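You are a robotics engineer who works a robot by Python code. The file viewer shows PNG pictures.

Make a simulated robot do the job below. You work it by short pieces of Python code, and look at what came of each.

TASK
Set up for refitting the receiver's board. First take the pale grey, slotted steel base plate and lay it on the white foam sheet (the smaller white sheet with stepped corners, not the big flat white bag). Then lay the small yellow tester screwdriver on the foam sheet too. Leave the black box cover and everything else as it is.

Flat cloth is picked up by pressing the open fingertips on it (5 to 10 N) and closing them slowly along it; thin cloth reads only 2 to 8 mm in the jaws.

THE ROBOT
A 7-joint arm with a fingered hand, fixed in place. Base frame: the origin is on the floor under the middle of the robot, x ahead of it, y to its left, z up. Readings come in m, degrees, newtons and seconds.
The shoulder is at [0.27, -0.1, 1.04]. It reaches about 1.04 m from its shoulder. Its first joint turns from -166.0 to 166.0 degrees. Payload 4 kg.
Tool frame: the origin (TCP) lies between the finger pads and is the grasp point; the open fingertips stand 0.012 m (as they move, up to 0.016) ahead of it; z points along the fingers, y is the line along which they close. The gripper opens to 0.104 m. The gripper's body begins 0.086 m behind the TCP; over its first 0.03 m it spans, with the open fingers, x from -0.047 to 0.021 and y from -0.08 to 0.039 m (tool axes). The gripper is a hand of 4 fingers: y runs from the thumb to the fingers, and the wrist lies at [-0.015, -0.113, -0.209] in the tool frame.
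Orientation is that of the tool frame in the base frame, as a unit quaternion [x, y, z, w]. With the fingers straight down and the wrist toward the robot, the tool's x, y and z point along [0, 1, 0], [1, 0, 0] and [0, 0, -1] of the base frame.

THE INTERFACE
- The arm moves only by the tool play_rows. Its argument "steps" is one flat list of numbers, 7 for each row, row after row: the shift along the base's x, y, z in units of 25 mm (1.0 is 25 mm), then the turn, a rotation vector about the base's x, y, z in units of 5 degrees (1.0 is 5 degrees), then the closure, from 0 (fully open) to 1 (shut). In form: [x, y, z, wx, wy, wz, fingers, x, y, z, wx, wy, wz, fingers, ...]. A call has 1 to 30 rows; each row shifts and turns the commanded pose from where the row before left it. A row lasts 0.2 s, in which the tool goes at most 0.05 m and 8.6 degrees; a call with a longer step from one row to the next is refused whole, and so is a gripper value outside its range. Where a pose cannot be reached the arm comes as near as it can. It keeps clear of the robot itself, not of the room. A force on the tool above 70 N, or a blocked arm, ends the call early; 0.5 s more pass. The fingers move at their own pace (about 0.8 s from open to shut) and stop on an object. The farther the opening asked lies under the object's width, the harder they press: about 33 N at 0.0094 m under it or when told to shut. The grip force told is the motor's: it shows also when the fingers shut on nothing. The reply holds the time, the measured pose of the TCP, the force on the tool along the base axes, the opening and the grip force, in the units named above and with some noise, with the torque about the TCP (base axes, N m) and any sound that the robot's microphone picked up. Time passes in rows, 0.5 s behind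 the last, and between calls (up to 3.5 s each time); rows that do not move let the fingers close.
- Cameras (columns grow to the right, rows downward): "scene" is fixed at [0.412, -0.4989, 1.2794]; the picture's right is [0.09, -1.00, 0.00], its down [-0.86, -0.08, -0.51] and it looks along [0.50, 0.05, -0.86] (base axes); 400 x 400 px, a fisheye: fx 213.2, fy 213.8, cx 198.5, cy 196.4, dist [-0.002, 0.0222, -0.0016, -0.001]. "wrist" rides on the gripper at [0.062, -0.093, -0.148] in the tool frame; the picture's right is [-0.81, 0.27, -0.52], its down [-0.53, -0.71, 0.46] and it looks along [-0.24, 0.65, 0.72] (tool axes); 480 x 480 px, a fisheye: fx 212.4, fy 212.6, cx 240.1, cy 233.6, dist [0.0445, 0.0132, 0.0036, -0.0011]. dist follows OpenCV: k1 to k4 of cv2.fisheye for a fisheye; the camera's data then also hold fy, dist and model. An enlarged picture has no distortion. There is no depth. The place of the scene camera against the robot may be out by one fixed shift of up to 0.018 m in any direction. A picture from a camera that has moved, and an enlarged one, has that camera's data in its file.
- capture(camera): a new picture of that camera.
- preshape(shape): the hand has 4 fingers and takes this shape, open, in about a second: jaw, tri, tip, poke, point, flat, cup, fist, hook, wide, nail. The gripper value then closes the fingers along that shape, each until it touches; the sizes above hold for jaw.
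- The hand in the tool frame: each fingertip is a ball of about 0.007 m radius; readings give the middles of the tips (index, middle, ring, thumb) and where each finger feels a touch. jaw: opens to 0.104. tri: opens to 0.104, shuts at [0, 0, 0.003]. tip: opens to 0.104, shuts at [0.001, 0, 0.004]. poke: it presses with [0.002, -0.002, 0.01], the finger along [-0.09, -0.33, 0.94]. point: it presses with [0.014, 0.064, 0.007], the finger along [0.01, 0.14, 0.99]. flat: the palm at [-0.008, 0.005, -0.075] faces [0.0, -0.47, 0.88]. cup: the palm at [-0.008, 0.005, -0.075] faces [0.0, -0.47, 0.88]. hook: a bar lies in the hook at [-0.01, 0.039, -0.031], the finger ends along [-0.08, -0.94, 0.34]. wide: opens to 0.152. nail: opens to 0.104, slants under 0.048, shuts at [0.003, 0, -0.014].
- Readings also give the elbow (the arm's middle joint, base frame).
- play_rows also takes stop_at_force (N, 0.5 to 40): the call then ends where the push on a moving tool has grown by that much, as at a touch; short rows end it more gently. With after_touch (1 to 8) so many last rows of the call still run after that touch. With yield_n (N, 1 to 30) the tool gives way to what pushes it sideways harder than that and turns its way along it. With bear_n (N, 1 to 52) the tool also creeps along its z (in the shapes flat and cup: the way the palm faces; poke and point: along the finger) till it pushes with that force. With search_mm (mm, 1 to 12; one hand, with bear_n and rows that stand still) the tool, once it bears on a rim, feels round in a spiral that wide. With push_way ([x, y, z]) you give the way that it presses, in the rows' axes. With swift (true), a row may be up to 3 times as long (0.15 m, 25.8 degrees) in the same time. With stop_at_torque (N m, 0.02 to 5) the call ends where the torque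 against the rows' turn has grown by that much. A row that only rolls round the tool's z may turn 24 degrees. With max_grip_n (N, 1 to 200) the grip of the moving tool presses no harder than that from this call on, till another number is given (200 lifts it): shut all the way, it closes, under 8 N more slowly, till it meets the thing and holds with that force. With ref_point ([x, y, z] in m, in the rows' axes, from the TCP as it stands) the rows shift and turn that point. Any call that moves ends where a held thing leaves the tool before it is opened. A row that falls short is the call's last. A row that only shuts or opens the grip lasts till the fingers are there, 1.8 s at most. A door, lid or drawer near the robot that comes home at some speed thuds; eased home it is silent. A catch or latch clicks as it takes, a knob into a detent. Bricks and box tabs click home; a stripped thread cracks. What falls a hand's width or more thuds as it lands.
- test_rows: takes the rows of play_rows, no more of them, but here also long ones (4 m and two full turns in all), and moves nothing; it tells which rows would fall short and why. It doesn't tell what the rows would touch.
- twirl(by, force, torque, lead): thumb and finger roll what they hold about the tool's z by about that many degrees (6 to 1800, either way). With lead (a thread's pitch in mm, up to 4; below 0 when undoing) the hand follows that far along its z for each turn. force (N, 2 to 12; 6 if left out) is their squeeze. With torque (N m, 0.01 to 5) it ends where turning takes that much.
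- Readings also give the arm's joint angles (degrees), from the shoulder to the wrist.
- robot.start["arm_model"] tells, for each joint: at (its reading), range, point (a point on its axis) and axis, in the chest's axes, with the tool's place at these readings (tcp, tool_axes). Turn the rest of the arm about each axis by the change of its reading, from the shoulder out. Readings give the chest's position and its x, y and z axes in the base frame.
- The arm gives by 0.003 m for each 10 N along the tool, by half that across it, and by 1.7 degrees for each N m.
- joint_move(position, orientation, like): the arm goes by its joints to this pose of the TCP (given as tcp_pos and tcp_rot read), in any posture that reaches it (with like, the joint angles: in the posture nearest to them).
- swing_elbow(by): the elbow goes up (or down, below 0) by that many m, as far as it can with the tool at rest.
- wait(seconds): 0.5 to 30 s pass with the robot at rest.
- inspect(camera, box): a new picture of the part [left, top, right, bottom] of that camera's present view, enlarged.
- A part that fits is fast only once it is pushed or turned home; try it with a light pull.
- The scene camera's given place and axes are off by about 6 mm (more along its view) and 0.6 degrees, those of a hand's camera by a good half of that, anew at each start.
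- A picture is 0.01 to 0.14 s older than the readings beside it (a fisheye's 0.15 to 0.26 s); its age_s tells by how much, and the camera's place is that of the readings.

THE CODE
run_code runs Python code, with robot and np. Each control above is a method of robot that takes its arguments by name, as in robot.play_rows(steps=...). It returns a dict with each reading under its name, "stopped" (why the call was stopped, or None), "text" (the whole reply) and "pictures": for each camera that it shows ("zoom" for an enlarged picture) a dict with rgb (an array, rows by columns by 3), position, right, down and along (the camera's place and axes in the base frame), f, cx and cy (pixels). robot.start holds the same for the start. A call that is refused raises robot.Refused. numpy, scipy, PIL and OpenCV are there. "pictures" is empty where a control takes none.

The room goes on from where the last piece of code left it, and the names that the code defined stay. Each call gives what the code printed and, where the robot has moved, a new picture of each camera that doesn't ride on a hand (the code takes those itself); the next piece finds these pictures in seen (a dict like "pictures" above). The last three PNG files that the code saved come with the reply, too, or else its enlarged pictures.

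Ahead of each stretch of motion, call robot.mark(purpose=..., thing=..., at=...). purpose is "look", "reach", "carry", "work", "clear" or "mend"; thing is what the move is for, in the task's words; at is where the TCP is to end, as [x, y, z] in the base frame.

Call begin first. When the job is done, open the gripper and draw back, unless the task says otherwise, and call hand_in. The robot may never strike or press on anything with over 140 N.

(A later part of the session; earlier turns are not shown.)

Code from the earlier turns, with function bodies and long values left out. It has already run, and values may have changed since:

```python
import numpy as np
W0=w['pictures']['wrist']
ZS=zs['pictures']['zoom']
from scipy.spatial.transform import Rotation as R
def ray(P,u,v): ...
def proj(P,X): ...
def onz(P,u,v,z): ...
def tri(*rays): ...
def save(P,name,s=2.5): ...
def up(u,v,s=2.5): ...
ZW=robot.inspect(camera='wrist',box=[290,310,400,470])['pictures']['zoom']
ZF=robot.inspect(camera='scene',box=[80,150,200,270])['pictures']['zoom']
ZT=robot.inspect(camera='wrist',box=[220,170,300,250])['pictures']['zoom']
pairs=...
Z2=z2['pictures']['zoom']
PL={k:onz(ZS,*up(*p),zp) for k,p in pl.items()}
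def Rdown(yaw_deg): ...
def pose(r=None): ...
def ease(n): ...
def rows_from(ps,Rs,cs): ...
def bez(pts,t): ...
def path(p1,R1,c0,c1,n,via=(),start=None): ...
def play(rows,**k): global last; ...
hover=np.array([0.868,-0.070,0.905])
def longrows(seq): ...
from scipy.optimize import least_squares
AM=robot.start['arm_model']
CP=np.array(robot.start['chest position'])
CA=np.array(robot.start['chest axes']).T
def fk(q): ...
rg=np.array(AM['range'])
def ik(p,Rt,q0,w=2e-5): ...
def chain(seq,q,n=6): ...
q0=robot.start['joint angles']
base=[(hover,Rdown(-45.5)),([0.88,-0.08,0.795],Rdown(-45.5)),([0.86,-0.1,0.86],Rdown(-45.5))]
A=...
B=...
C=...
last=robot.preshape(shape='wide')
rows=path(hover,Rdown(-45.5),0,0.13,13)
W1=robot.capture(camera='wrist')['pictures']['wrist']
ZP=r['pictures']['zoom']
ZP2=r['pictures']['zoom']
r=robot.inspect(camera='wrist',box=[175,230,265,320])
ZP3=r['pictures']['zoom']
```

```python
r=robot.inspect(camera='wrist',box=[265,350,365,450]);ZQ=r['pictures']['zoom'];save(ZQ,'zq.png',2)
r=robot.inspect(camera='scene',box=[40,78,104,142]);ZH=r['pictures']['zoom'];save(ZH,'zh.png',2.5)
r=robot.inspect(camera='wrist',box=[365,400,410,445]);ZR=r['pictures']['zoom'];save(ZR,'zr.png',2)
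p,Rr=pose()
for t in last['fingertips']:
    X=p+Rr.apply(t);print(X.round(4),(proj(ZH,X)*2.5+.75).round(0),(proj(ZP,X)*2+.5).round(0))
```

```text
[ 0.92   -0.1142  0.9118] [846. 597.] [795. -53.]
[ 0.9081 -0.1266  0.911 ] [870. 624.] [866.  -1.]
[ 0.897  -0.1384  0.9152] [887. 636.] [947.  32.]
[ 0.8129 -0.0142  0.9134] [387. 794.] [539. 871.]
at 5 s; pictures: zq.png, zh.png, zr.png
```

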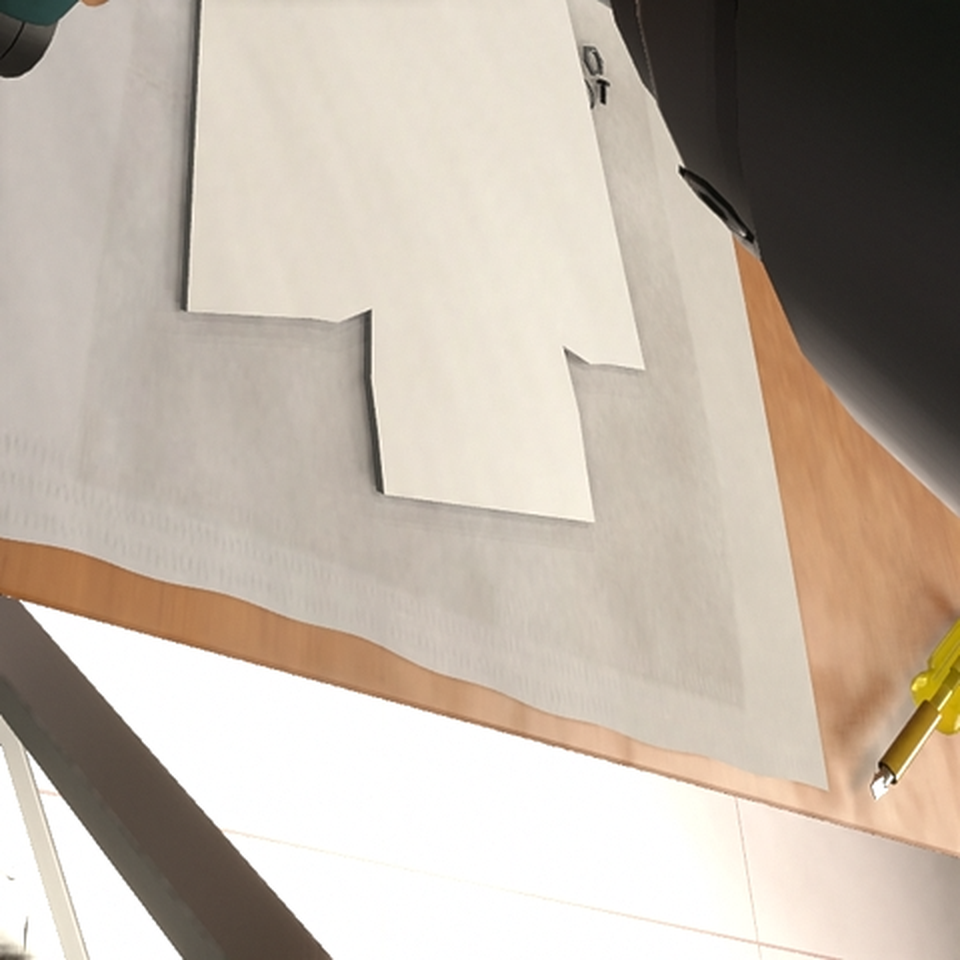

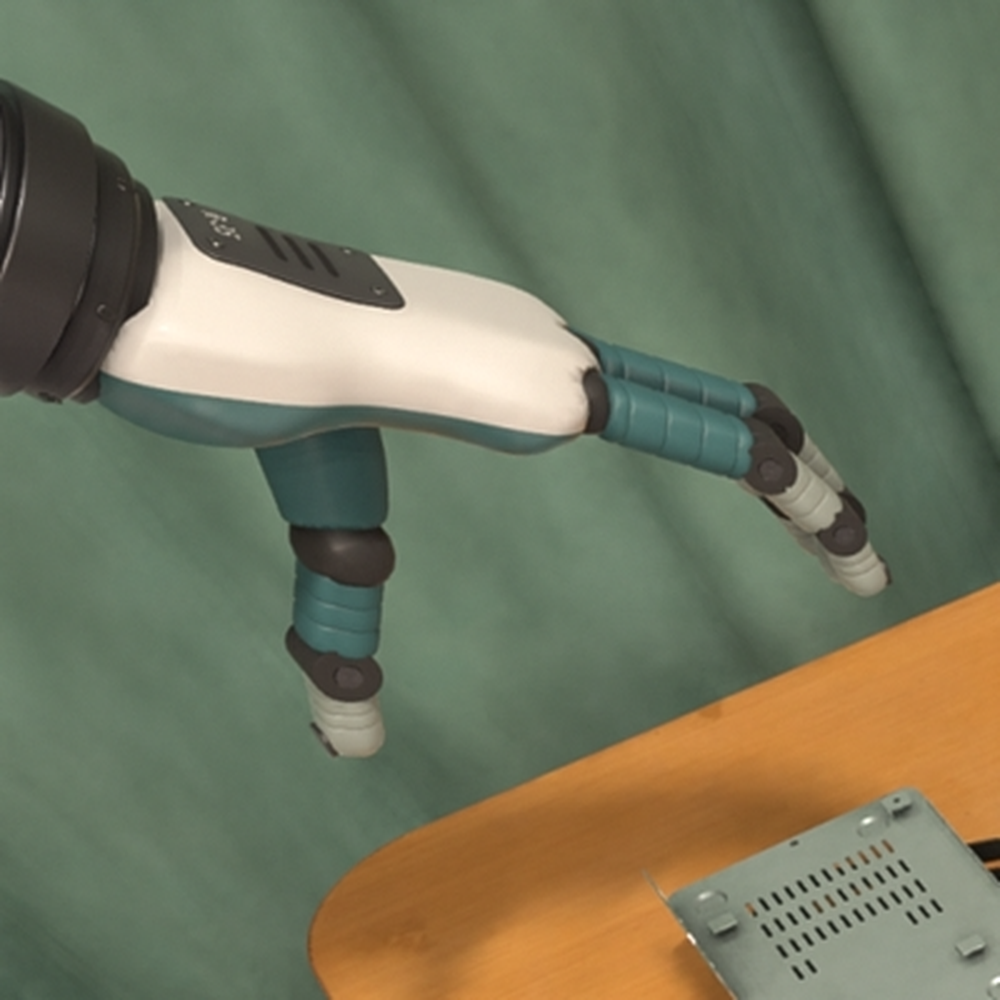

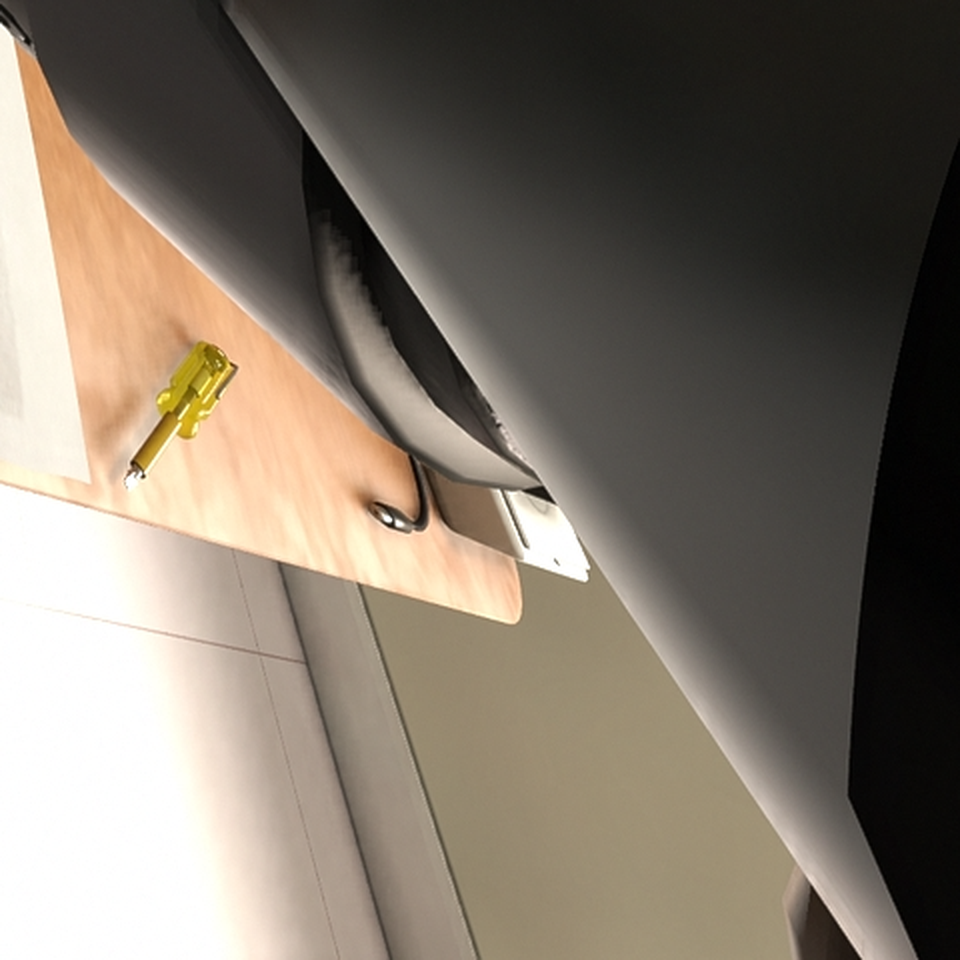

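```python
print(W1['position'],ZP['position'],ZQ['position'],ZR['position'])
T0=pose(robot.start);T1=pose()
# observations: (name, picture, kind, toolpose, (u,v), scale)
OBS=[]
def ob(n,P,kind,T,uv,s): OBS.append((n,P,kind,T,up(*uv,s)))
for n,a,b,c in zip(['F0','F9','F8','F7','F6','F5'],[p[0] for p in pairs],[p[1] for p in pairs],[(188,311),(372,309),(384,493),(594,522),(564,346),(644,369)]):
    ob(n,ZF,'s',None,a,2.5);ob(n,ZW,'w',T0,b,2);ob(n,ZQ,'w',T1,c,2)
ob('bag',Z2,'s',None,(114,90),1);ob('bag',ZW,'w',T0,(262,708),2);ob('bag',ZQ,'w',T1,(827,790),2)
ob('ttip',Z2,'s',None,(129,110),1);ob('ttip',ZW,'w',T0,(291,749),2);ob('ttip',ZQ,'w',T1,(875,797),2)
ob('nut',ZF,'s',None,(812,617),2.5);ob('nut',ZQ,'w',T1,(593,59),2)
for n,a,b in [('h1',(298,328),(269,293)),('t1',(456,262),(388,164)),('t2',(684,536),(795,400)),('dA',(172,414),(225,468)),('dB',(420,301),(365,218)),('dC',(620,548),(740,429)),
              ('s1',(232,429),(309,454)),('s2',(443,332),(416,248)),('s3',(305,525),(478,539)),('s4',(518,424),(562,329)),('post',(878,423),(778,215)),('fltop',(68,370),(180,496))]:
    ob(n,ZS,'s',None,a,2.5);ob(n,ZP,'w',T1,b,2)
KN={}
for i,n in enumerate(['idx1','mid1','ring1','th1']): KN[n]=T1[0]+T1[1].apply(last['fingertips'][i])
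ob('th1',ZH,'s',None,(354,730),2.5);ob('ring1',ZH,'s',None,(863,572),2.5)
for i,n in enumerate(['idx0','mid0','ring0','th0']): KN[n]=T0[0]+T0[1].apply(robot.start['fingertips'][i])
ob('mid0',ZT,'w',T0,(494,808),2);ob('idx0',ZT,'w',T0,(352,708),2)
def corr(P,kind,T,x):
    Q=dict(P)
    if kind=='s': dp=x[0:3];dR=R.from_rotvec(x[3:6])
    else: dp=T[1].apply(x[6:9]);dR=R.from_rotvec(T[1].apply(x[9:12]))
    Q['position']=P['position']+dp
    for k in ('right','down','along'):Q[k]=dR.apply(P[k])
    return Q
def bundle(verbose=True):
    global XC,PT
    names=sorted({o[0] for o in OBS if o[0] not in KN})
    X0=np.array([tri(*[ray(o[1],*o[4]) for o in OBS if o[0]==n])[0] for n in names])
    def f(x):
        pts=dict(zip(names,x[12:].reshape(-1,3)));pts.update(KN);res=[]
        for n,P,k,T,uv in OBS:
            o,d=ray(corr(P,k,T,x),*uv);v=pts[n]-o;L=np.linalg.norm(v)
            sg=0.0004+0.001*L+(0.001 if n in KN else 0)
            res+=list(np.cross(v,d)/sg)
        return np.r_[res,x[0:3]/0.012,x[3:6]/0.008,x[6:9]/0.0025,x[9:12]/0.005]
    s=least_squares(f,np.r_[np.zeros(12),X0.ravel()],loss='soft_l1',x_scale=0.01)
    XC=s.x[:12];PT=dict(zip(names,s.x[12:].reshape(-1,3)))
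    cov=np.linalg.inv(s.jac.T@s.jac);sd=np.sqrt(np.diag(cov))
    print('scene',XC[:3].round(4),np.degrees(XC[3:6]).round(2),'wrist',XC[6:9].round(4),np.degrees(XC[9:12]).round(2))
    rr=np.linalg.norm(s.fun[:-12].reshape(-1,3),axis=1)
    if verbose:
        for i,n in enumerate(names):print(n,PT[n].round(4),sd[12+3*i:15+3*i].round(4),[round(r,1) for o,r in zip(OBS,rr) if o[0]==n])
        print([(o[0],round(r,1)) for o,r in zip(OBS,rr) if o[0] in KN])
bundle()
```

```text
[0.8467 0.0425 1.0561] [0.8467 0.0425 1.0561] [0.8467 0.0425 1.0561] [0.8467 0.0425 1.0561]
scene [-0.0095  0.0024 -0.0138] [-0.37 -0.05 -0.38] wrist [ 0.0026 -0.0011 -0.0015] [ 0.06 -0.14 -0.06]
F0 [ 0.6638 -0.1487  0.757 ] [0.0012 0.0011 0.0023] [np.float64(0.2), np.float64(0.3), np.float64(0.2)]
F5 [ 0.5193 -0.3451  0.7571] [0.0015 0.0011 0.0031] [np.float64(0.2), np.float64(0.4), np.float64(0.4)]
F6 [ 0.552  -0.3061  0.7575] [0.0014 0.0011 0.0029] [np.float64(0.6), np.float64(1.2), np.float64(0.4)]
F7 [ 0.5151 -0.2789  0.7575] [0.0014 0.0011 0.0029] [np.float64(0.3), np.float64(0.5), np.float64(0.4)]
F8 [ 0.5838 -0.1936  0.757 ] [0.0013 0.0011 0.0025] [np.float64(0.3), np.float64(0.5), np.float64(0.4)]
F9 [ 0.6188 -0.2205  0.7571] [0.0012 0.0011 0.0025] [np.float64(0.6), np.float64(1.2), np.float64(0.7)]
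bag [ 0.3926 -0.3345  0.754 ] [0.0018 0.0012 0.0034] [np.float64(0.3), np.float64(0.5), np.float64(0.3)]
dA [ 0.8797 -0.0254  0.789 ] [0.0015 0.0015 0.0024] [np.float64(0.3), np.float64(0.2)]
dB [ 0.9247 -0.0706  0.7886] [0.0017 0.0015 0.0023] [np.float64(0.2), np.float64(0.1)]
dC [ 0.8461 -0.1488  0.7894] [0.0013 0.0014 0.002 ] [np.float64(0.1), np.float64(0.1)]
fltop [ 0.8753 -0.0119  0.8061] [0.0015 0.0015 0.0024] [np.float64(0.2), np.float64(0.1)]
h1 [ 0.9128 -0.044   0.7886] [0.0016 0.0015 0.0024] [np.float64(0.1), np.float64(0.0)]
nut [ 0.5994 -0.4204  0.7561] [0.0015 0.0013 0.003 ] [np.float64(0.3), np.float64(0.4)]
post [ 0.8978 -0.1945  0.7845] [0.0014 0.0015 0.0021] [np.float64(0.4), np.float64(0.2)]
s1 [ 0.8766 -0.0421  0.789 ] [0.0015 0.0015 0.0023] [np.float64(0.1), np.float64(0.1)]
s2 [ 0.9145 -0.0803  0.7886] [0.0016 0.0015 0.0022] [np.float64(0.0), np.float64(0.0)]
s3 [ 0.847  -0.0719  0.789 ] [0.0013 0.0014 0.0021] [np.float64(0.0), np.float64(0.0)]
s4 [ 0.8851 -0.1101  0.7886] [0.0014 0.0014 0.0021] [np.float64(0.2), np.float64(0.1)]
t1 [ 0.9352 -0.0784  0.793 ] [0.0017 0.0015 0.0023] [np.float64(0.2), np.float64(0.1)]
t2 [ 0.8473 -0.1657  0.7939] [0.0012 0.0014 0.002 ] [np.float64(0.3), np.float64(0.2)]
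ttip [ 0.382  -0.3495  0.7605] [0.0019 0.0013 0.0034] [np.float64(0.3), np.float64(0.4), np.float64(0.6)]
[('th1', np.float64(0.9)), ('ring1', np.float64(0.8)), ('mid0', np.float64(0.9)), ('idx0', np.float64(0.8))]
at 5 s; pictures: none, as the robot has not moved
```

```python
def C(P,T=None): return corr(P,'s' if T is None else 'w',T,XC)
zp=0.7888
cZS,cZP,cZP2,cZP3=C(ZS),C(ZP,T1),C(ZP2,T1),C(ZP3,T1)
ex=(PT['dB']-PT['dC']);ex[2]=0;ex/=np.linalg.norm(ex)
ey=(PT['dB']-PT['dA']);print(np.degrees(np.arctan2(ex[1],ex[0])),np.degrees(np.arctan2(ey[1],ey[0])))
ey=np.array([ex[1],-ex[0],0])
O=np.array([0.86,-0.095,zp])
def loc(X): return np.array([(X-O)@ex,(X-O)@ey,X[2]-zp]).round(4)
print('scene edges')
for nm,p in dict(AB1=(200,364),AB2=(400,272),CD1=(450,718),CD2=(690,603),AD1=(250,622),AD2=(320,728),BC1=(735,542),BC2=(495,255)).items(): print(nm,loc(onz(cZS,*up(*p),zp)))
print('wrist edges')
for nm,p in dict(AB1=(160,440),AB2=(330,163),AD1=(455,655),AD2=(575,714),fl_b0=(156,513),fl_b1=(443,651),BC0=(400,143)).items(): print(nm,loc(onz(cZP,*up(*p,2),zp)))
print('lip base',loc(onz(cZP3,*up(203,207,2),zp)),loc(onz(cZP3,*up(860,589,2),zp)))
for h in (0.002,0.003,0.004,0.005): print('lip top',h,loc(onz(cZP3,*up(208,197,2),zp+h)),loc(onz(cZP3,*up(868,580,2),zp+h)))
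for h in (0.013,0.015,0.017): print('flange top',h,loc(onz(cZP2,*up(238,292,2),zp+h)),loc(onz(cZP2,*up(570,449,2),zp+h)),loc(onz(cZP2,*up(706,523,2),zp+h)))
print('fltop',loc(PT['fltop']))
zr=zp-0.001
print('box rim')
for nm,p in dict(far1=(515,195),far2=(660,82),left1=(487,678),left2=(545,757)).items(): print(nm,loc(onz(cZP,*up(*p,2),zr)))
for nm,p in dict(tl=(236,692),tr=(918,562),trr=(882,273),far=(570,328),left=(234,615)).items(): print(nm,loc(onz(cZS,*up(*p),zr)))
```

```text
44.85307039225996 -45.074754289833876
scene edges
AB1 [ 0.0762 -0.0229  0.    ]
AB2 [0.0764 0.0292 0.    ]
CD1 [-0.071  -0.0252  0.    ]
CD2 [-0.0736  0.0328  0.    ]
AD1 [-0.0141 -0.048   0.    ]
AD2 [-0.0551 -0.0489  0.    ]
BC1 [-0.0627  0.0501  0.    ]
BC2 [0.067  0.0505 0.    ]
wrist edges
AB1 [ 0.077  -0.0362  0.    ]
AB2 [0.0768 0.0361 0.    ]
AD1 [ 0.0022 -0.0484  0.    ]
AD2 [-0.028  -0.0486  0.    ]
fl_b0 [ 0.0704 -0.0485  0.    ]
fl_b1 [ 0.005  -0.0487  0.    ]
BC0 [0.0647 0.0506 0.    ]
lip base [0.0615 0.0502 0.    ] [-0.0581  0.051   0.    ]
lip top 0.002 [0.0618 0.0508 0.002 ] [-0.058  0.052  0.002]
lip top 0.003 [0.0619 0.0502 0.003 ] [-0.0575  0.0514  0.003 ]
lip top 0.004 [0.062  0.0496 0.004 ] [-0.0569  0.0508  0.004 ]
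lip top 0.005 [0.0621 0.049  0.005 ] [-0.0564  0.0502  0.005 ]
flange top 0.013 [ 0.0684 -0.0477  0.013 ] [ 0.0245 -0.0474  0.013 ] [ 0.0048 -0.0482  0.013 ]
flange top 0.015 [ 0.0686 -0.0482  0.015 ] [ 0.025  -0.0479  0.015 ] [ 0.0055 -0.0487  0.015 ]
flange top 0.017 [ 0.0688 -0.0487  0.017 ] [ 0.0255 -0.0483  0.017 ] [ 0.0062 -0.0491  0.017 ]
fltop [ 0.0694 -0.0481  0.0173]
box rim
far1 [ 0.0323  0.0552 -0.001 ]
far2 [ 0.0074  0.1133 -0.001 ]
left1 [-0.0066 -0.0495 -0.001 ]
left2 [-0.0249 -0.0583 -0.001 ]
tl [-0.0315 -0.0591 -0.001 ]
tr [-0.0949  0.0803 -0.001 ]
trr [-0.0004  0.1232 -0.001 ]
far [ 0.0313  0.0532 -0.001 ]
left [-0.0084 -0.05   -0.001 ]
at 5 s; pictures: none, as the robot has not moved
```

```python
print(robot.test_rows(steps=[0,0,0,0,0,0,0.13])['text'])
p,Rr=pose()
print([ (p+Rr.apply(t)).round(4) for t in last['fingertips']])
print([ (hover+Rdown(-45.5).apply(t)).round(4) for t in last['fingertips']])
print(fk(last['joint angles'])[0])
def onx(P,T,uv,x):
    o,d=ray(C(P,T),*uv);o=T[1].inv().apply(o-T[0]);d=T[1].inv().apply(d);return (o+d*(x-o[0])/d[0]).round(4)
print('thumb joint',onx(ZP,T1,up(612,742,2),0.009),'idx joints',onx(ZT,T0,up(357,618,2),0.013),onx(ZT,T0,up(482,525,2),0.014))
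print('thumb joint0',onx(W0,T0,up(443,655,2),0.009))
```

```text
every row is in reach
fingertips at the last pose, as now bent (base frame): [[0.922, -0.116, 0.913], [0.91, -0.129, 0.912], [0.899, -0.141, 0.916], [0.815, -0.016, 0.914]]
[array([ 0.92  , -0.1142,  0.9118]), array([ 0.9081, -0.1266,  0.911 ]), array([ 0.897 , -0.1384,  0.9152]), array([ 0.8129, -0.0142,  0.9134])]
[array([ 0.9226, -0.1177,  0.9111]), array([ 0.9106, -0.1301,  0.9103]), array([ 0.8995, -0.1418,  0.9146]), array([ 0.816 , -0.0172,  0.9125])]
[ 0.86464299 -0.06469201  0.90847401]
thumb joint [ 0.009  -0.0659 -0.0314] idx joints [ 0.013   0.0541 -0.0092] [ 0.014   0.0481 -0.0308]
thumb joint0 [ 0.009  -0.054  -0.0163]
at 5 s; pictures: scene
```

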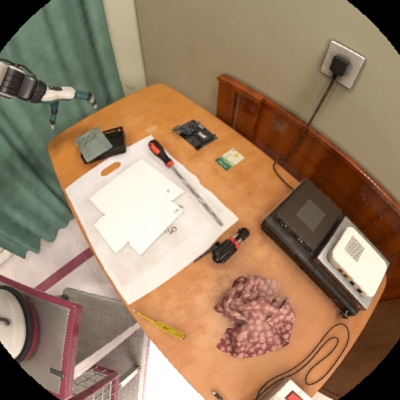

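```python
Rg=Rdown(-45.15)*R.from_rotvec(np.radians([5,3,0]))
G=O+0.011*ex+0.001*ey+np.array([0,0,0.0095])
print(G)
CMD=(hover.copy(),Rdown(-45.5));CL=0.13
def go(p1,R1,c1,n,via=(),**k):
    global CMD,CL
    rows=path(np.array(p1,float),R1,CL,c1,n,via=via,start=CMD)
    r=play(rows,**k)
    CMD=(np.array(p1,float),R1) if not r['stopped'] else pose(r);CL=c1
    p,Rr=pose(r);print('err',(p-CMD[0]).round(4),np.degrees((Rr*CMD[1].inv()).as_rotvec()).round(2))
    return r
robot.mark(purpose='reach',thing='pale grey slotted steel base plate',at=G.round(4).tolist())
go(G+[0,0,0.022],Rg,0.21,8)
T2=pose()
print([loc(T2[0]+T2[1].apply(t)) for t in last['fingertips']])
r=robot.inspect(camera='wrist',box=[130,195,300,365]);ZP4=r['pictures']['zoom'];save(ZP4,'zp4.png',2)
r=robot.inspect(camera='scene',box=[62,105,132,175]);ZS2=r['pictures']['zoom'];save(ZS2,'zs2.png',2.5)
for n in ['h1','t1','t2','dA','dB','dC','s1','s2','s3','s4','fltop']: print(n,(proj(C(ZP4,T2),PT[n])*2+.5).round(0))
for t in last['fingertips']: print((proj(C(ZS2),T2[0]+T2[1].apply(t))*2.5+.75).round(0),(proj(C(ZP4,T2),T2[0]+T2[1].apply(t))*2+.5).round(0))
```

```text
[ 0.86850339 -0.08795072  0.7983    ]
clock: 6.7
tcp_pos: [0.8672, -0.086, 0.8231]
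tcp_rot: [0.923, 0.381, 0.006, -0.05]
force: [-1.2, 0.3, 0.1]
torque: [-0.02, 0.0, 0.03]
gripper_width: 0.1217
gripper_force: 0.1
shape: wide
fingertips: [[0.0067, 0.0659, -0.0023], [-0.0105, 0.0669, -0.0001], [-0.0267, 0.0678, -0.0052], [-0.0001, -0.0667, -0.0032]]
joint angles: [-20.1, 39.3, -16.8, 112.2, -60.0, 15.5, 111.6]
elbow: [0.5544, -0.0075, 1.3422]
joints allow a turn about the tool's z of: [160.0, -360.0]
chest position: [0.2724, -0.0, 1.0387]
chest axes: [[1.0, 0.0, -0.0019], [0.0, 1.0, 0.0005], [0.0019, -0.0005, 1.0]]
err [-0.0013  0.002   0.0028] [-0.1   0.15  0.02]
[array([0.0182, 0.0646, 0.0311]), array([0.0011, 0.0653, 0.028 ]), array([-0.0153,  0.0666,  0.0322]), array([ 0.011 , -0.0675,  0.0433])]
h1 [312. 290.]
t1 [442. 155.]
t2 [883. 417.]
dA [262. 480.]
dB [418. 212.]
dC [825. 447.]
s1 [357. 467.]
s2 [474. 246.]
s3 [547. 563.]
s4 [633. 337.]
fltop [199. 513.]
[635. 387.] [707. 135.]
[666. 423.] [762. 178.]
[689. 438.] [831. 202.]
[199. 563.] [529. 801.]
at 7 s; pictures: scene, zp4.png, zs2.png
```

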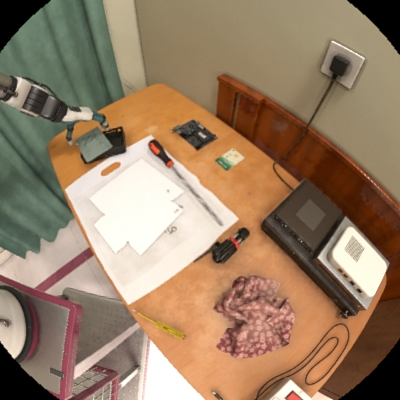

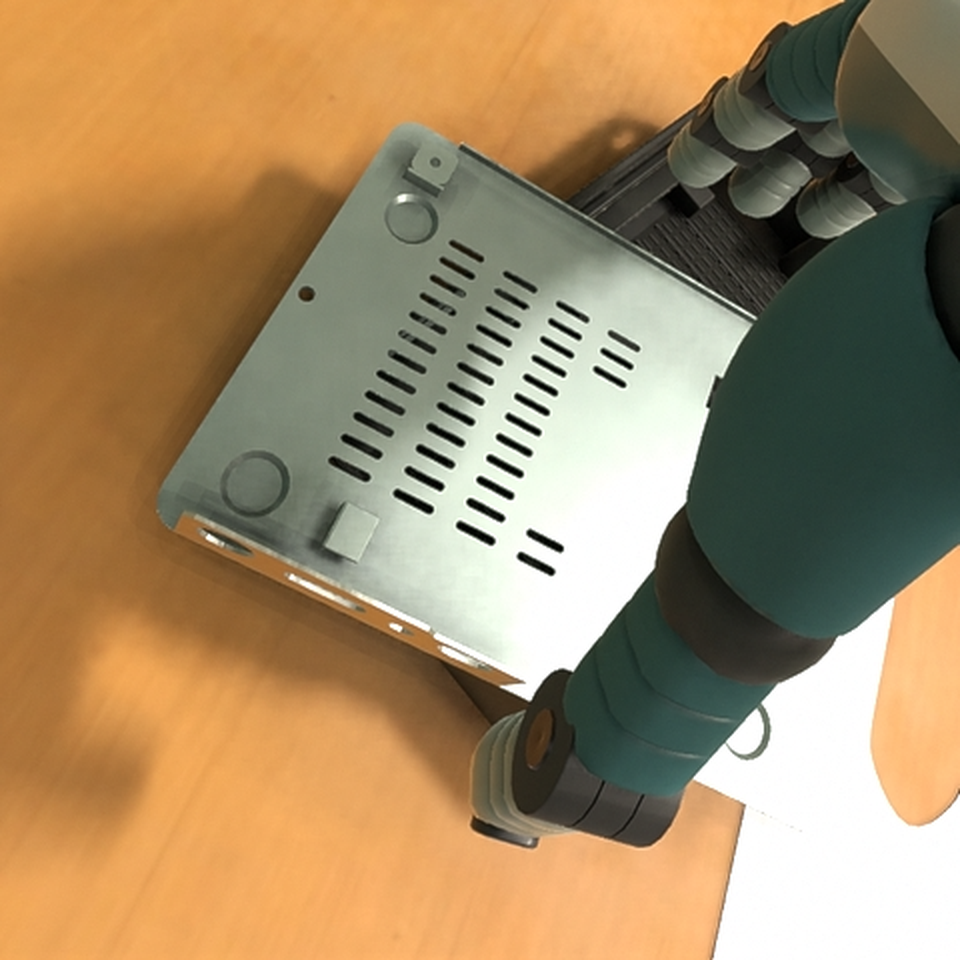

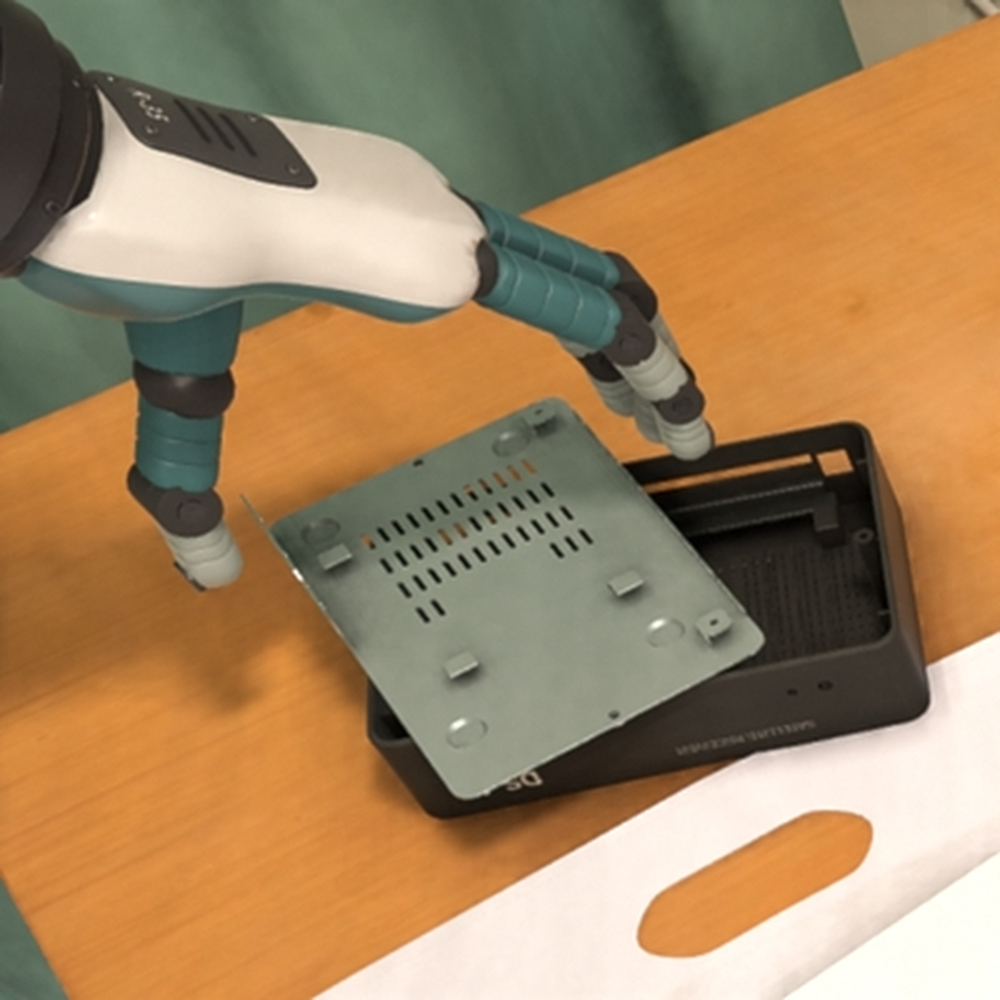

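```python
for P,T in ((W0,T0),(ZP,T1),(ZP4,T2)): print(T[1].inv().apply(P['position']-T[0]).round(4),T[1].inv().apply(P['along']).round(4),T[1].inv().apply(P['right']).round(4))
for n,b in [('h1',(306,294)),('t1',(435,162)),('dA',(255,483)),('dB',(411,218)),('s1',(349,469)),('s2',(466,251)),('s3',(536,564)),('s4',(624,340))]:
    ob(n,ZP4,'w',T2,b,2)
for i,n in enumerate(['idx2','mid2','ring2','th2']): KN[n]=T2[0]+T2[1].apply(last['fingertips'][i])
ob('th2',ZS2,'s',None,(212,561),2.5);ob('ring2',ZS2,'s',None,(689,437),2.5)
ob('mid2',ZP4,'w',T2,(759,186),2);ob('idx2',ZP4,'w',T2,(700,155),2);ob('ring2',ZP4,'w',T2,(828,207),2)
old=dict(PT);bundle()
print([(n,(PT[n]-old[n]).round(4)) for n in ('h1','s3','s4','dC')])
```

```text
[ 0.0632 -0.0913 -0.1482] [-0.2446  0.644   0.7249] [-0.8099  0.2754 -0.5179]
[ 0.0642 -0.0907 -0.15  ] [-0.2426  0.6447  0.725 ] [-0.8112  0.275  -0.516 ]
[ 0.0631 -0.0914 -0.1471] [-0.2417  0.6457  0.7243] [-0.8119  0.2741 -0.5154]
scene [-0.0127  0.0005 -0.0125] [-0.23 -0.07 -0.43] wrist [ 0.0028 -0.0015 -0.0066] [ 0.48  0.32 -0.14]
F0 [ 0.6621 -0.1475  0.7564] [0.001  0.001  0.0019] [np.float64(0.5), np.float64(0.4), np.float64(0.1)]
F5 [ 0.5172 -0.3449  0.7555] [0.0014 0.0011 0.0025] [np.float64(0.2), np.float64(0.3), np.float64(0.3)]
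F6 [ 0.5501 -0.3057  0.7561] [0.0014 0.0011 0.0024] [np.float64(0.7), np.float64(1.2), np.float64(0.4)]
F7 [ 0.5129 -0.2784  0.7564] [0.0013 0.0011 0.0024] [np.float64(0.3), np.float64(0.6), np.float64(0.6)]
F8 [ 0.5818 -0.1926  0.7564] [0.0011 0.001  0.0021] [np.float64(0.3), np.float64(0.6), np.float64(0.5)]
F9 [ 0.617  -0.2197  0.7562] [0.0011 0.001  0.0021] [np.float64(0.8), np.float64(1.4), np.float64(0.6)]
bag [ 0.3898 -0.3344  0.753 ] [0.0017 0.0012 0.0028] [np.float64(0.4), np.float64(0.8), np.float64(0.6)]
dA [ 0.8804 -0.0232  0.7883] [0.0011 0.0012 0.0021] [np.float64(0.5), np.float64(0.3), np.float64(0.2)]
dB [ 0.926  -0.0688  0.7877] [0.0012 0.0012 0.0019] [np.float64(0.1), np.float64(0.4), np.float64(0.4)]
dC [ 0.8463 -0.1479  0.7888] [0.001  0.0012 0.0017] [np.float64(0.2), np.float64(0.1)]
fltop [ 0.8759 -0.0098  0.8056] [0.0012 0.0013 0.0021] [np.float64(0.1), np.float64(0.1)]
h1 [ 0.914  -0.042   0.7878] [0.0012 0.0011 0.002 ] [np.float64(0.2), np.float64(0.2), np.float64(0.2)]
nut [ 0.598  -0.4207  0.7536] [0.0015 0.0013 0.0025] [np.float64(0.4), np.float64(0.4)]
post [ 0.8986 -0.1938  0.7836] [0.0011 0.0013 0.0017] [np.float64(0.6), np.float64(0.4)]
s1 [ 0.8773 -0.0401  0.7883] [0.001  0.0011 0.002 ] [np.float64(0.1), np.float64(0.4), np.float64(0.3)]
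s2 [ 0.9156 -0.0786  0.7877] [0.0011 0.0011 0.0018] [np.float64(0.0), np.float64(0.5), np.float64(0.4)]
s3 [ 0.8474 -0.0701  0.7881] [0.0009 0.0011 0.0018] [np.float64(0.1), np.float64(0.7), np.float64(0.6)]
s4 [ 0.8859 -0.1086  0.7876] [0.001  0.0011 0.0017] [np.float64(0.3), np.float64(0.7), np.float64(0.5)]
t1 [ 0.9365 -0.0767  0.7921] [0.0013 0.0012 0.0019] [np.float64(0.3), np.float64(0.8), np.float64(0.5)]
t2 [ 0.8474 -0.165   0.7933] [0.001  0.0012 0.0017] [np.float64(0.4), np.float64(0.3)]
ttip [ 0.3792 -0.3494  0.7595] [0.0018 0.0013 0.0029] [np.float64(0.2), np.float64(0.6), np.float64(0.6)]
[('th1', np.float64(0.7)), ('ring1', np.float64(0.9)), ('mid0', np.float64(0.3)), ('idx0', np.float64(0.1)), ('th2', np.float64(1.0)), ('ring2', np.float64(0.3)), ('mid2', np.float64(0.3)), ('idx2', np.float64(2.0)), ('ring2', np.float64(0.1))]
[('h1', array([ 0.0012,  0.002 , -0.0008])), ('s3', array([ 0.0004,  0.0018, -0.0008])), ('s4', array([ 0.0008,  0.0015, -0.0009])), ('dC', array([ 0.0001,  0.0009, -0.0006]))]
at 7 s; pictures: none, as the robot has not moved
```

```python
G=O+0.0125*ex+0.0003*ey+np.array([0,0,0.0087])
p,_=pose()
r=go(CMD[0]+(G-p),Rg,0.235,5,stop_at_force=4)
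T3=pose();print([loc(T3[0]+T3[1].apply(t)) for t in last['fingertips']],loc(T3[0]))
r=robot.inspect(camera='wrist',box=[130,180,300,350]);ZP5=r['pictures']['zoom'];save(ZP5,'zp5.png',2)
r=robot.inspect(camera='scene',box=[62,105,132,175]);ZS3=r['pictures']['zoom'];save(ZS3,'zs3.png',2.5)
```

```text
clock: 8.3
tcp_pos: [0.8708, -0.0862, 0.7947]
tcp_rot: [0.923, 0.381, 0.007, -0.049]
force: [-0.5, 0.3, 1.0]
torque: [0.03, 0.0, 0.03]
gripper_width: 0.1195
gripper_force: 0.1
shape: wide
fingertips: [[0.006, 0.0649, -0.0018], [-0.0112, 0.0664, 0.0005], [-0.0266, 0.0661, -0.0041], [0.0003, -0.0656, -0.0026]]
joint angles: [-23.2, 43.4, -20.9, 111.7, -61.6, 11.7, 115.8]
elbow: [0.5662, 0.0131, 1.3214]
joints allow a turn about the tool's z of: [160.0, -360.0]
chest position: [0.2725, 0.0001, 1.0387]
chest axes: [[1.0, 0.0, -0.0019], [0.0, 1.0, 0.0004], [0.0019, -0.0004, 1.0]]
err [0.0004 0.0021 0.    ] [-0.16  0.    0.01]
[array([0.0199, 0.0662, 0.0025]), array([ 0.0029,  0.0675, -0.0008]), array([-0.0128,  0.0675,  0.003 ]), array([ 0.0139, -0.0638,  0.0141])] [0.0139 0.0014 0.0059]
at 8 s; pictures: scene, zp5.png, zs3.png
```

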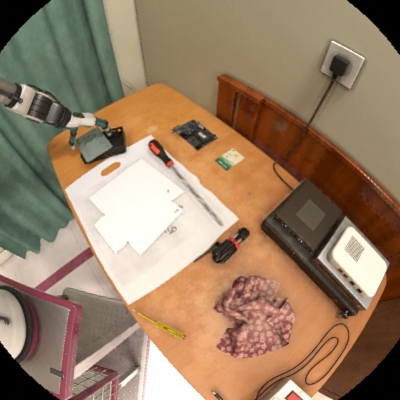

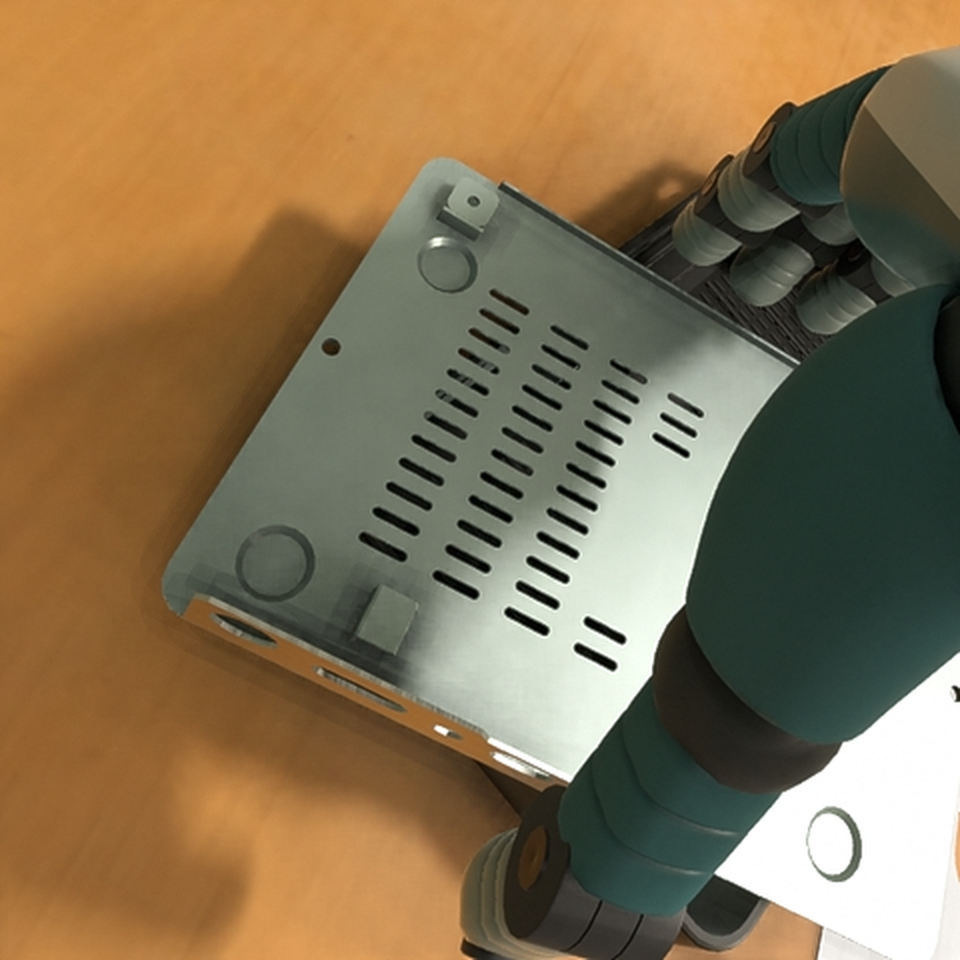

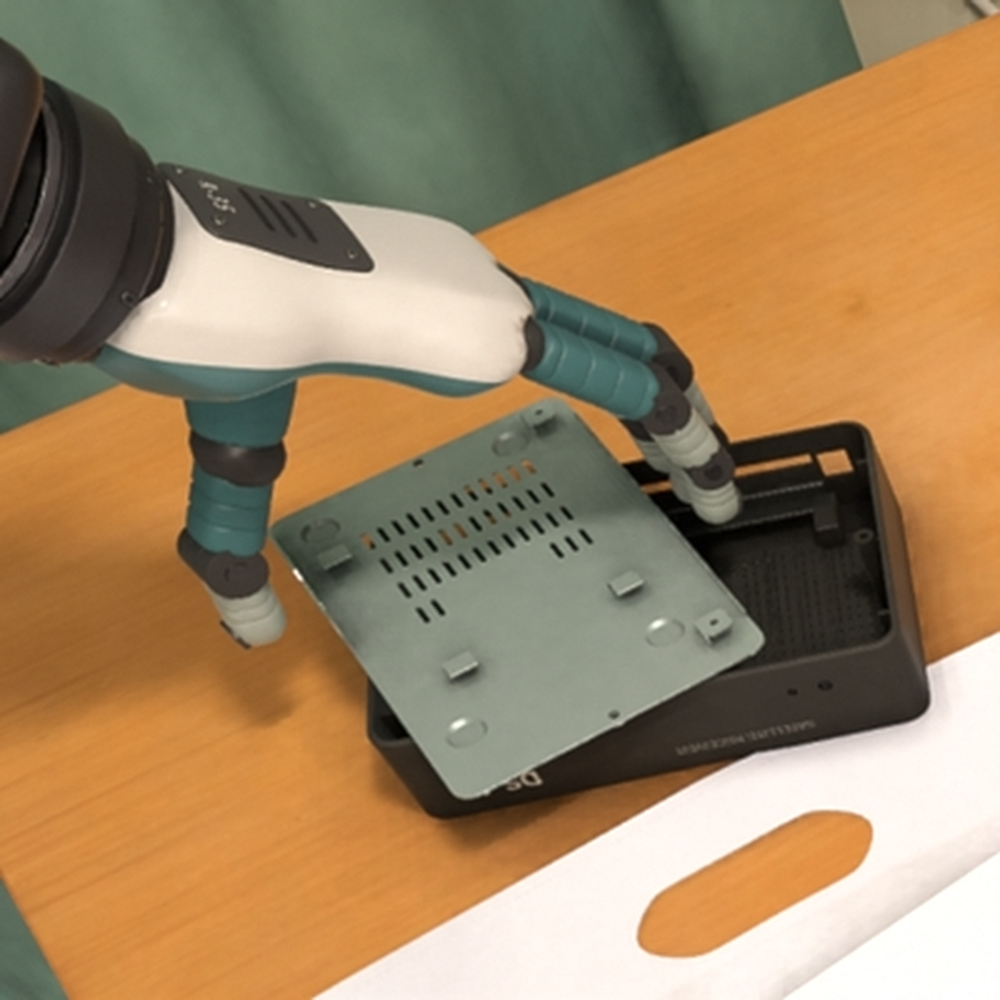

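```python
d=(np.array([0,0,0.002])-0.001*ey)
rows=[]
for i,c in enumerate([0.27,0.30,0.33,0.37,0.45,0.5]):
    rows+=list(d/2/0.025 if i<2 else np.zeros(3))+[0,0,0,c]
play([float(x) for x in rows],max_grip_n=12);CMD=(CMD[0]+d,CMD[1]);CL=0.5
T4=pose();print([loc(T4[0]+T4[1].apply(t)) for t in last['fingertips']],loc(T4[0]))
r=robot.inspect(camera='wrist',box=[130,180,300,350]);ZP6=r['pictures']['zoom'];save(ZP6,'zp6.png',2)
r=robot.inspect(camera='scene',box=[62,105,132,175]);ZS4=r['pictures']['zoom'];save(ZS4,'zs4.png',2.5)
```

```text
clock: 10.3
tcp_pos: [0.8702, -0.0854, 0.8024]
tcp_rot: [0.923, 0.381, 0.01, -0.045]
force: [-2.1, 1.5, 9.5]
mean force: [-0.83, 0.83, 4.37]
torque: [-0.31, -0.26, -0.08]
gripper_width: 0.0938
gripper_force: 8.9
shape: wide
fingertips: [[0.0046, 0.0492, 0.0051], [-0.0109, 0.0533, 0.0041], [-0.0281, 0.0513, 0.0005], [0.0003, -0.0532, 0.0046]]
touch: [[0.0067, 0.0537, 0.0103], [-0.0113, 0.0539, 0.0091], -, [0.0006, -0.0468, 0.0036]]
joint angles: [-23.8, 42.8, -21.3, 111.8, -61.7, 12.2, 115.9]
elbow: [0.563, 0.0122, 1.3252]
joints allow a turn about the tool's z of: [160.0, -360.0]
chest position: [0.272, 0.0002, 1.0388]
chest axes: [[1.0, 0.0, -0.0015], [0.0, 1.0, 0.0003], [0.0015, -0.0003, 1.0]]
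[array([0.019 , 0.0491, 0.005 ]), array([0.0034, 0.0532, 0.0049]), array([-0.0139,  0.0515,  0.0077]), array([ 0.0144, -0.053 ,  0.0131])] [0.014  0.0004 0.0136]
at 10 s; pictures: scene, zp6.png, zs4.png
```

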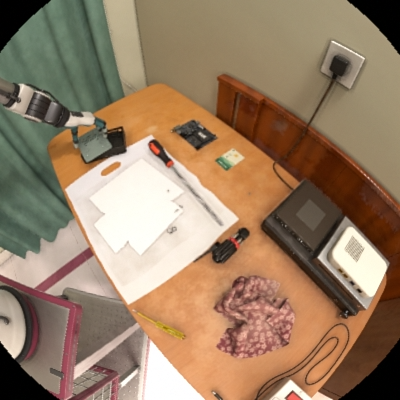

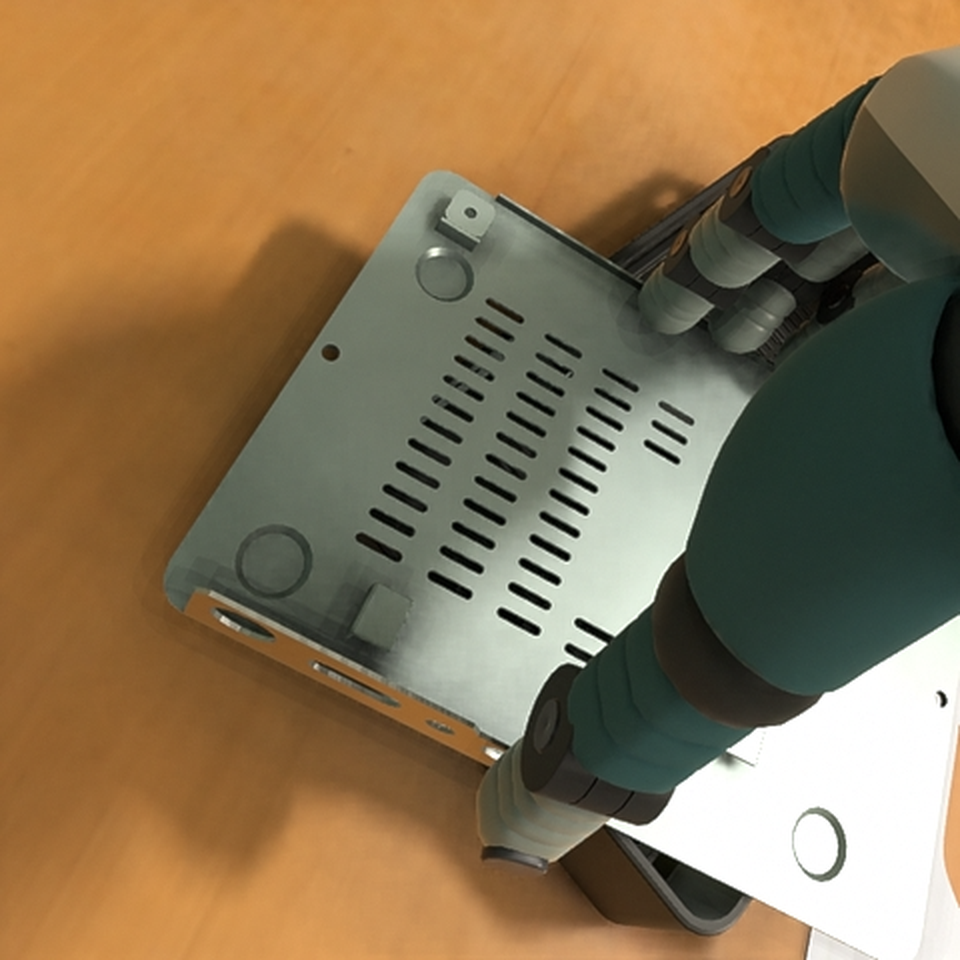

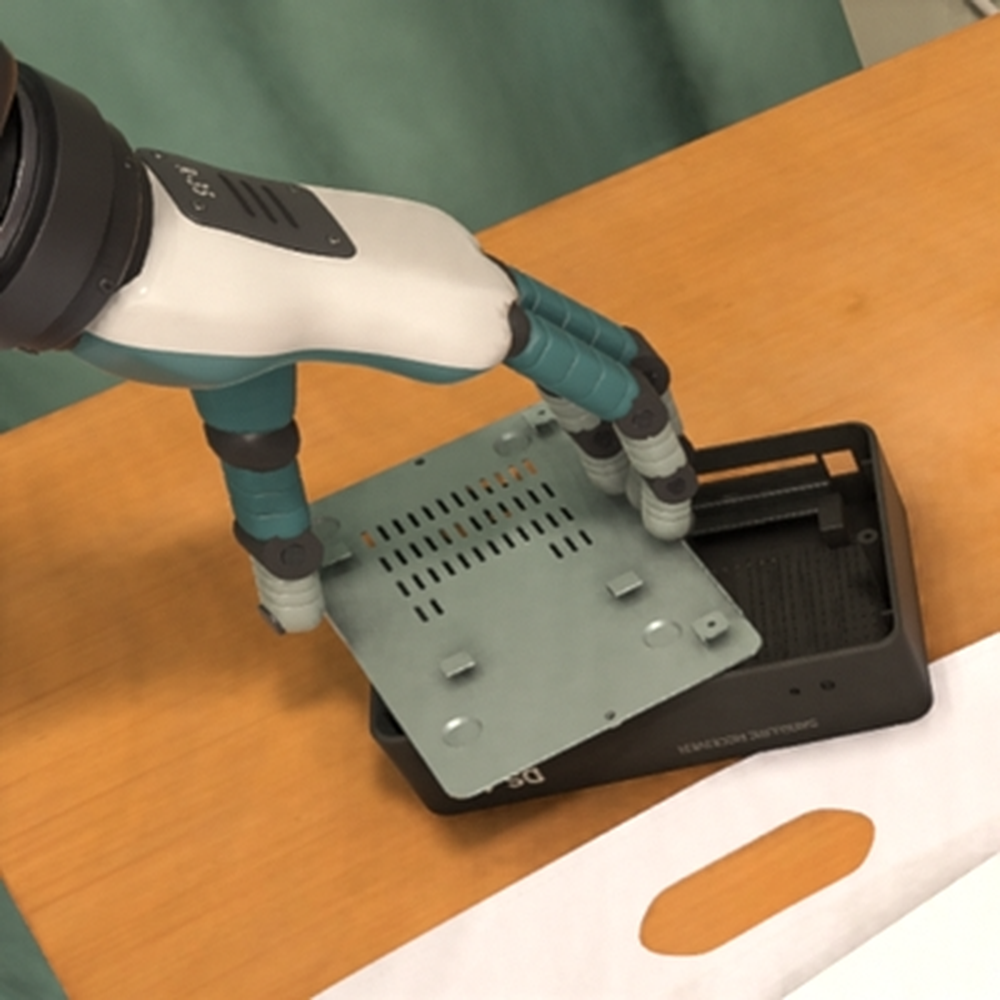

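```python
r=robot.inspect(camera='wrist',box=[228,212,288,272]);ZP7=r['pictures']['zoom'];save(ZP7,'zp7.png',2)
r=robot.inspect(camera='scene',box=[92,125,124,157]);ZS5=r['pictures']['zoom'];save(ZS5,'zs5.png',2.5)
for P,T in ((ZP5,T3),(ZP6,T4),(ZP7,T4)): print(P['position'],T[1].inv().apply(P['position']-T[0]).round(4),T[1].inv().apply(P['along']).round(4),T[1].inv().apply(P['right']).round(4))
for t in last['touch']:
    print(t, None if t is None or t=='-' else loc(T4[0]+T4[1].apply(t)))
for t in last['fingertips']: print((proj(C(ZS5),T4[0]+T4[1].apply(t))*2.5+.75).round(0),(proj(C(ZP7,T4),T4[0]+T4[1].apply(t))*2+.5).round(0),(proj(ZP7,T4[0]+T4[1].apply(t))*2+.5).round(0))
print(ZP7['f'],ZS5['f'])
```

```text
[0.8524 0.0092 0.9548] [ 0.0621 -0.0938 -0.1497] [-0.2438  0.6444  0.7247] [-0.8107  0.2748 -0.517 ]
[0.8531 0.0095 0.9594] [ 0.0629 -0.0908 -0.1474] [-0.2434  0.6462  0.7233] [-0.81    0.2748 -0.518 ]
[0.8531 0.0095 0.9594] [ 0.0629 -0.0908 -0.1474] [-0.2434  0.6462  0.7233] [-0.81    0.2748 -0.518 ]
[0.0067, 0.0537, 0.0103] [ 0.0213  0.0532 -0.0004]
[-0.0113, 0.0539, 0.0091] [ 0.0033  0.0534 -0.0001]
None None
[0.0006, -0.0468, 0.0036] [ 0.0147 -0.0465  0.0136]
[376. 338.] [313. 398.] [295. 361.]
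[436. 374.] [519. 468.] [506. 434.]
[465. 418.] [742. 599.] [735. 569.]
[-188.  581.] [-170. 2019.] [-203. 2035.]
1663.2 1492.2
at 10 s; pictures: zp7.png, zs5.png
```

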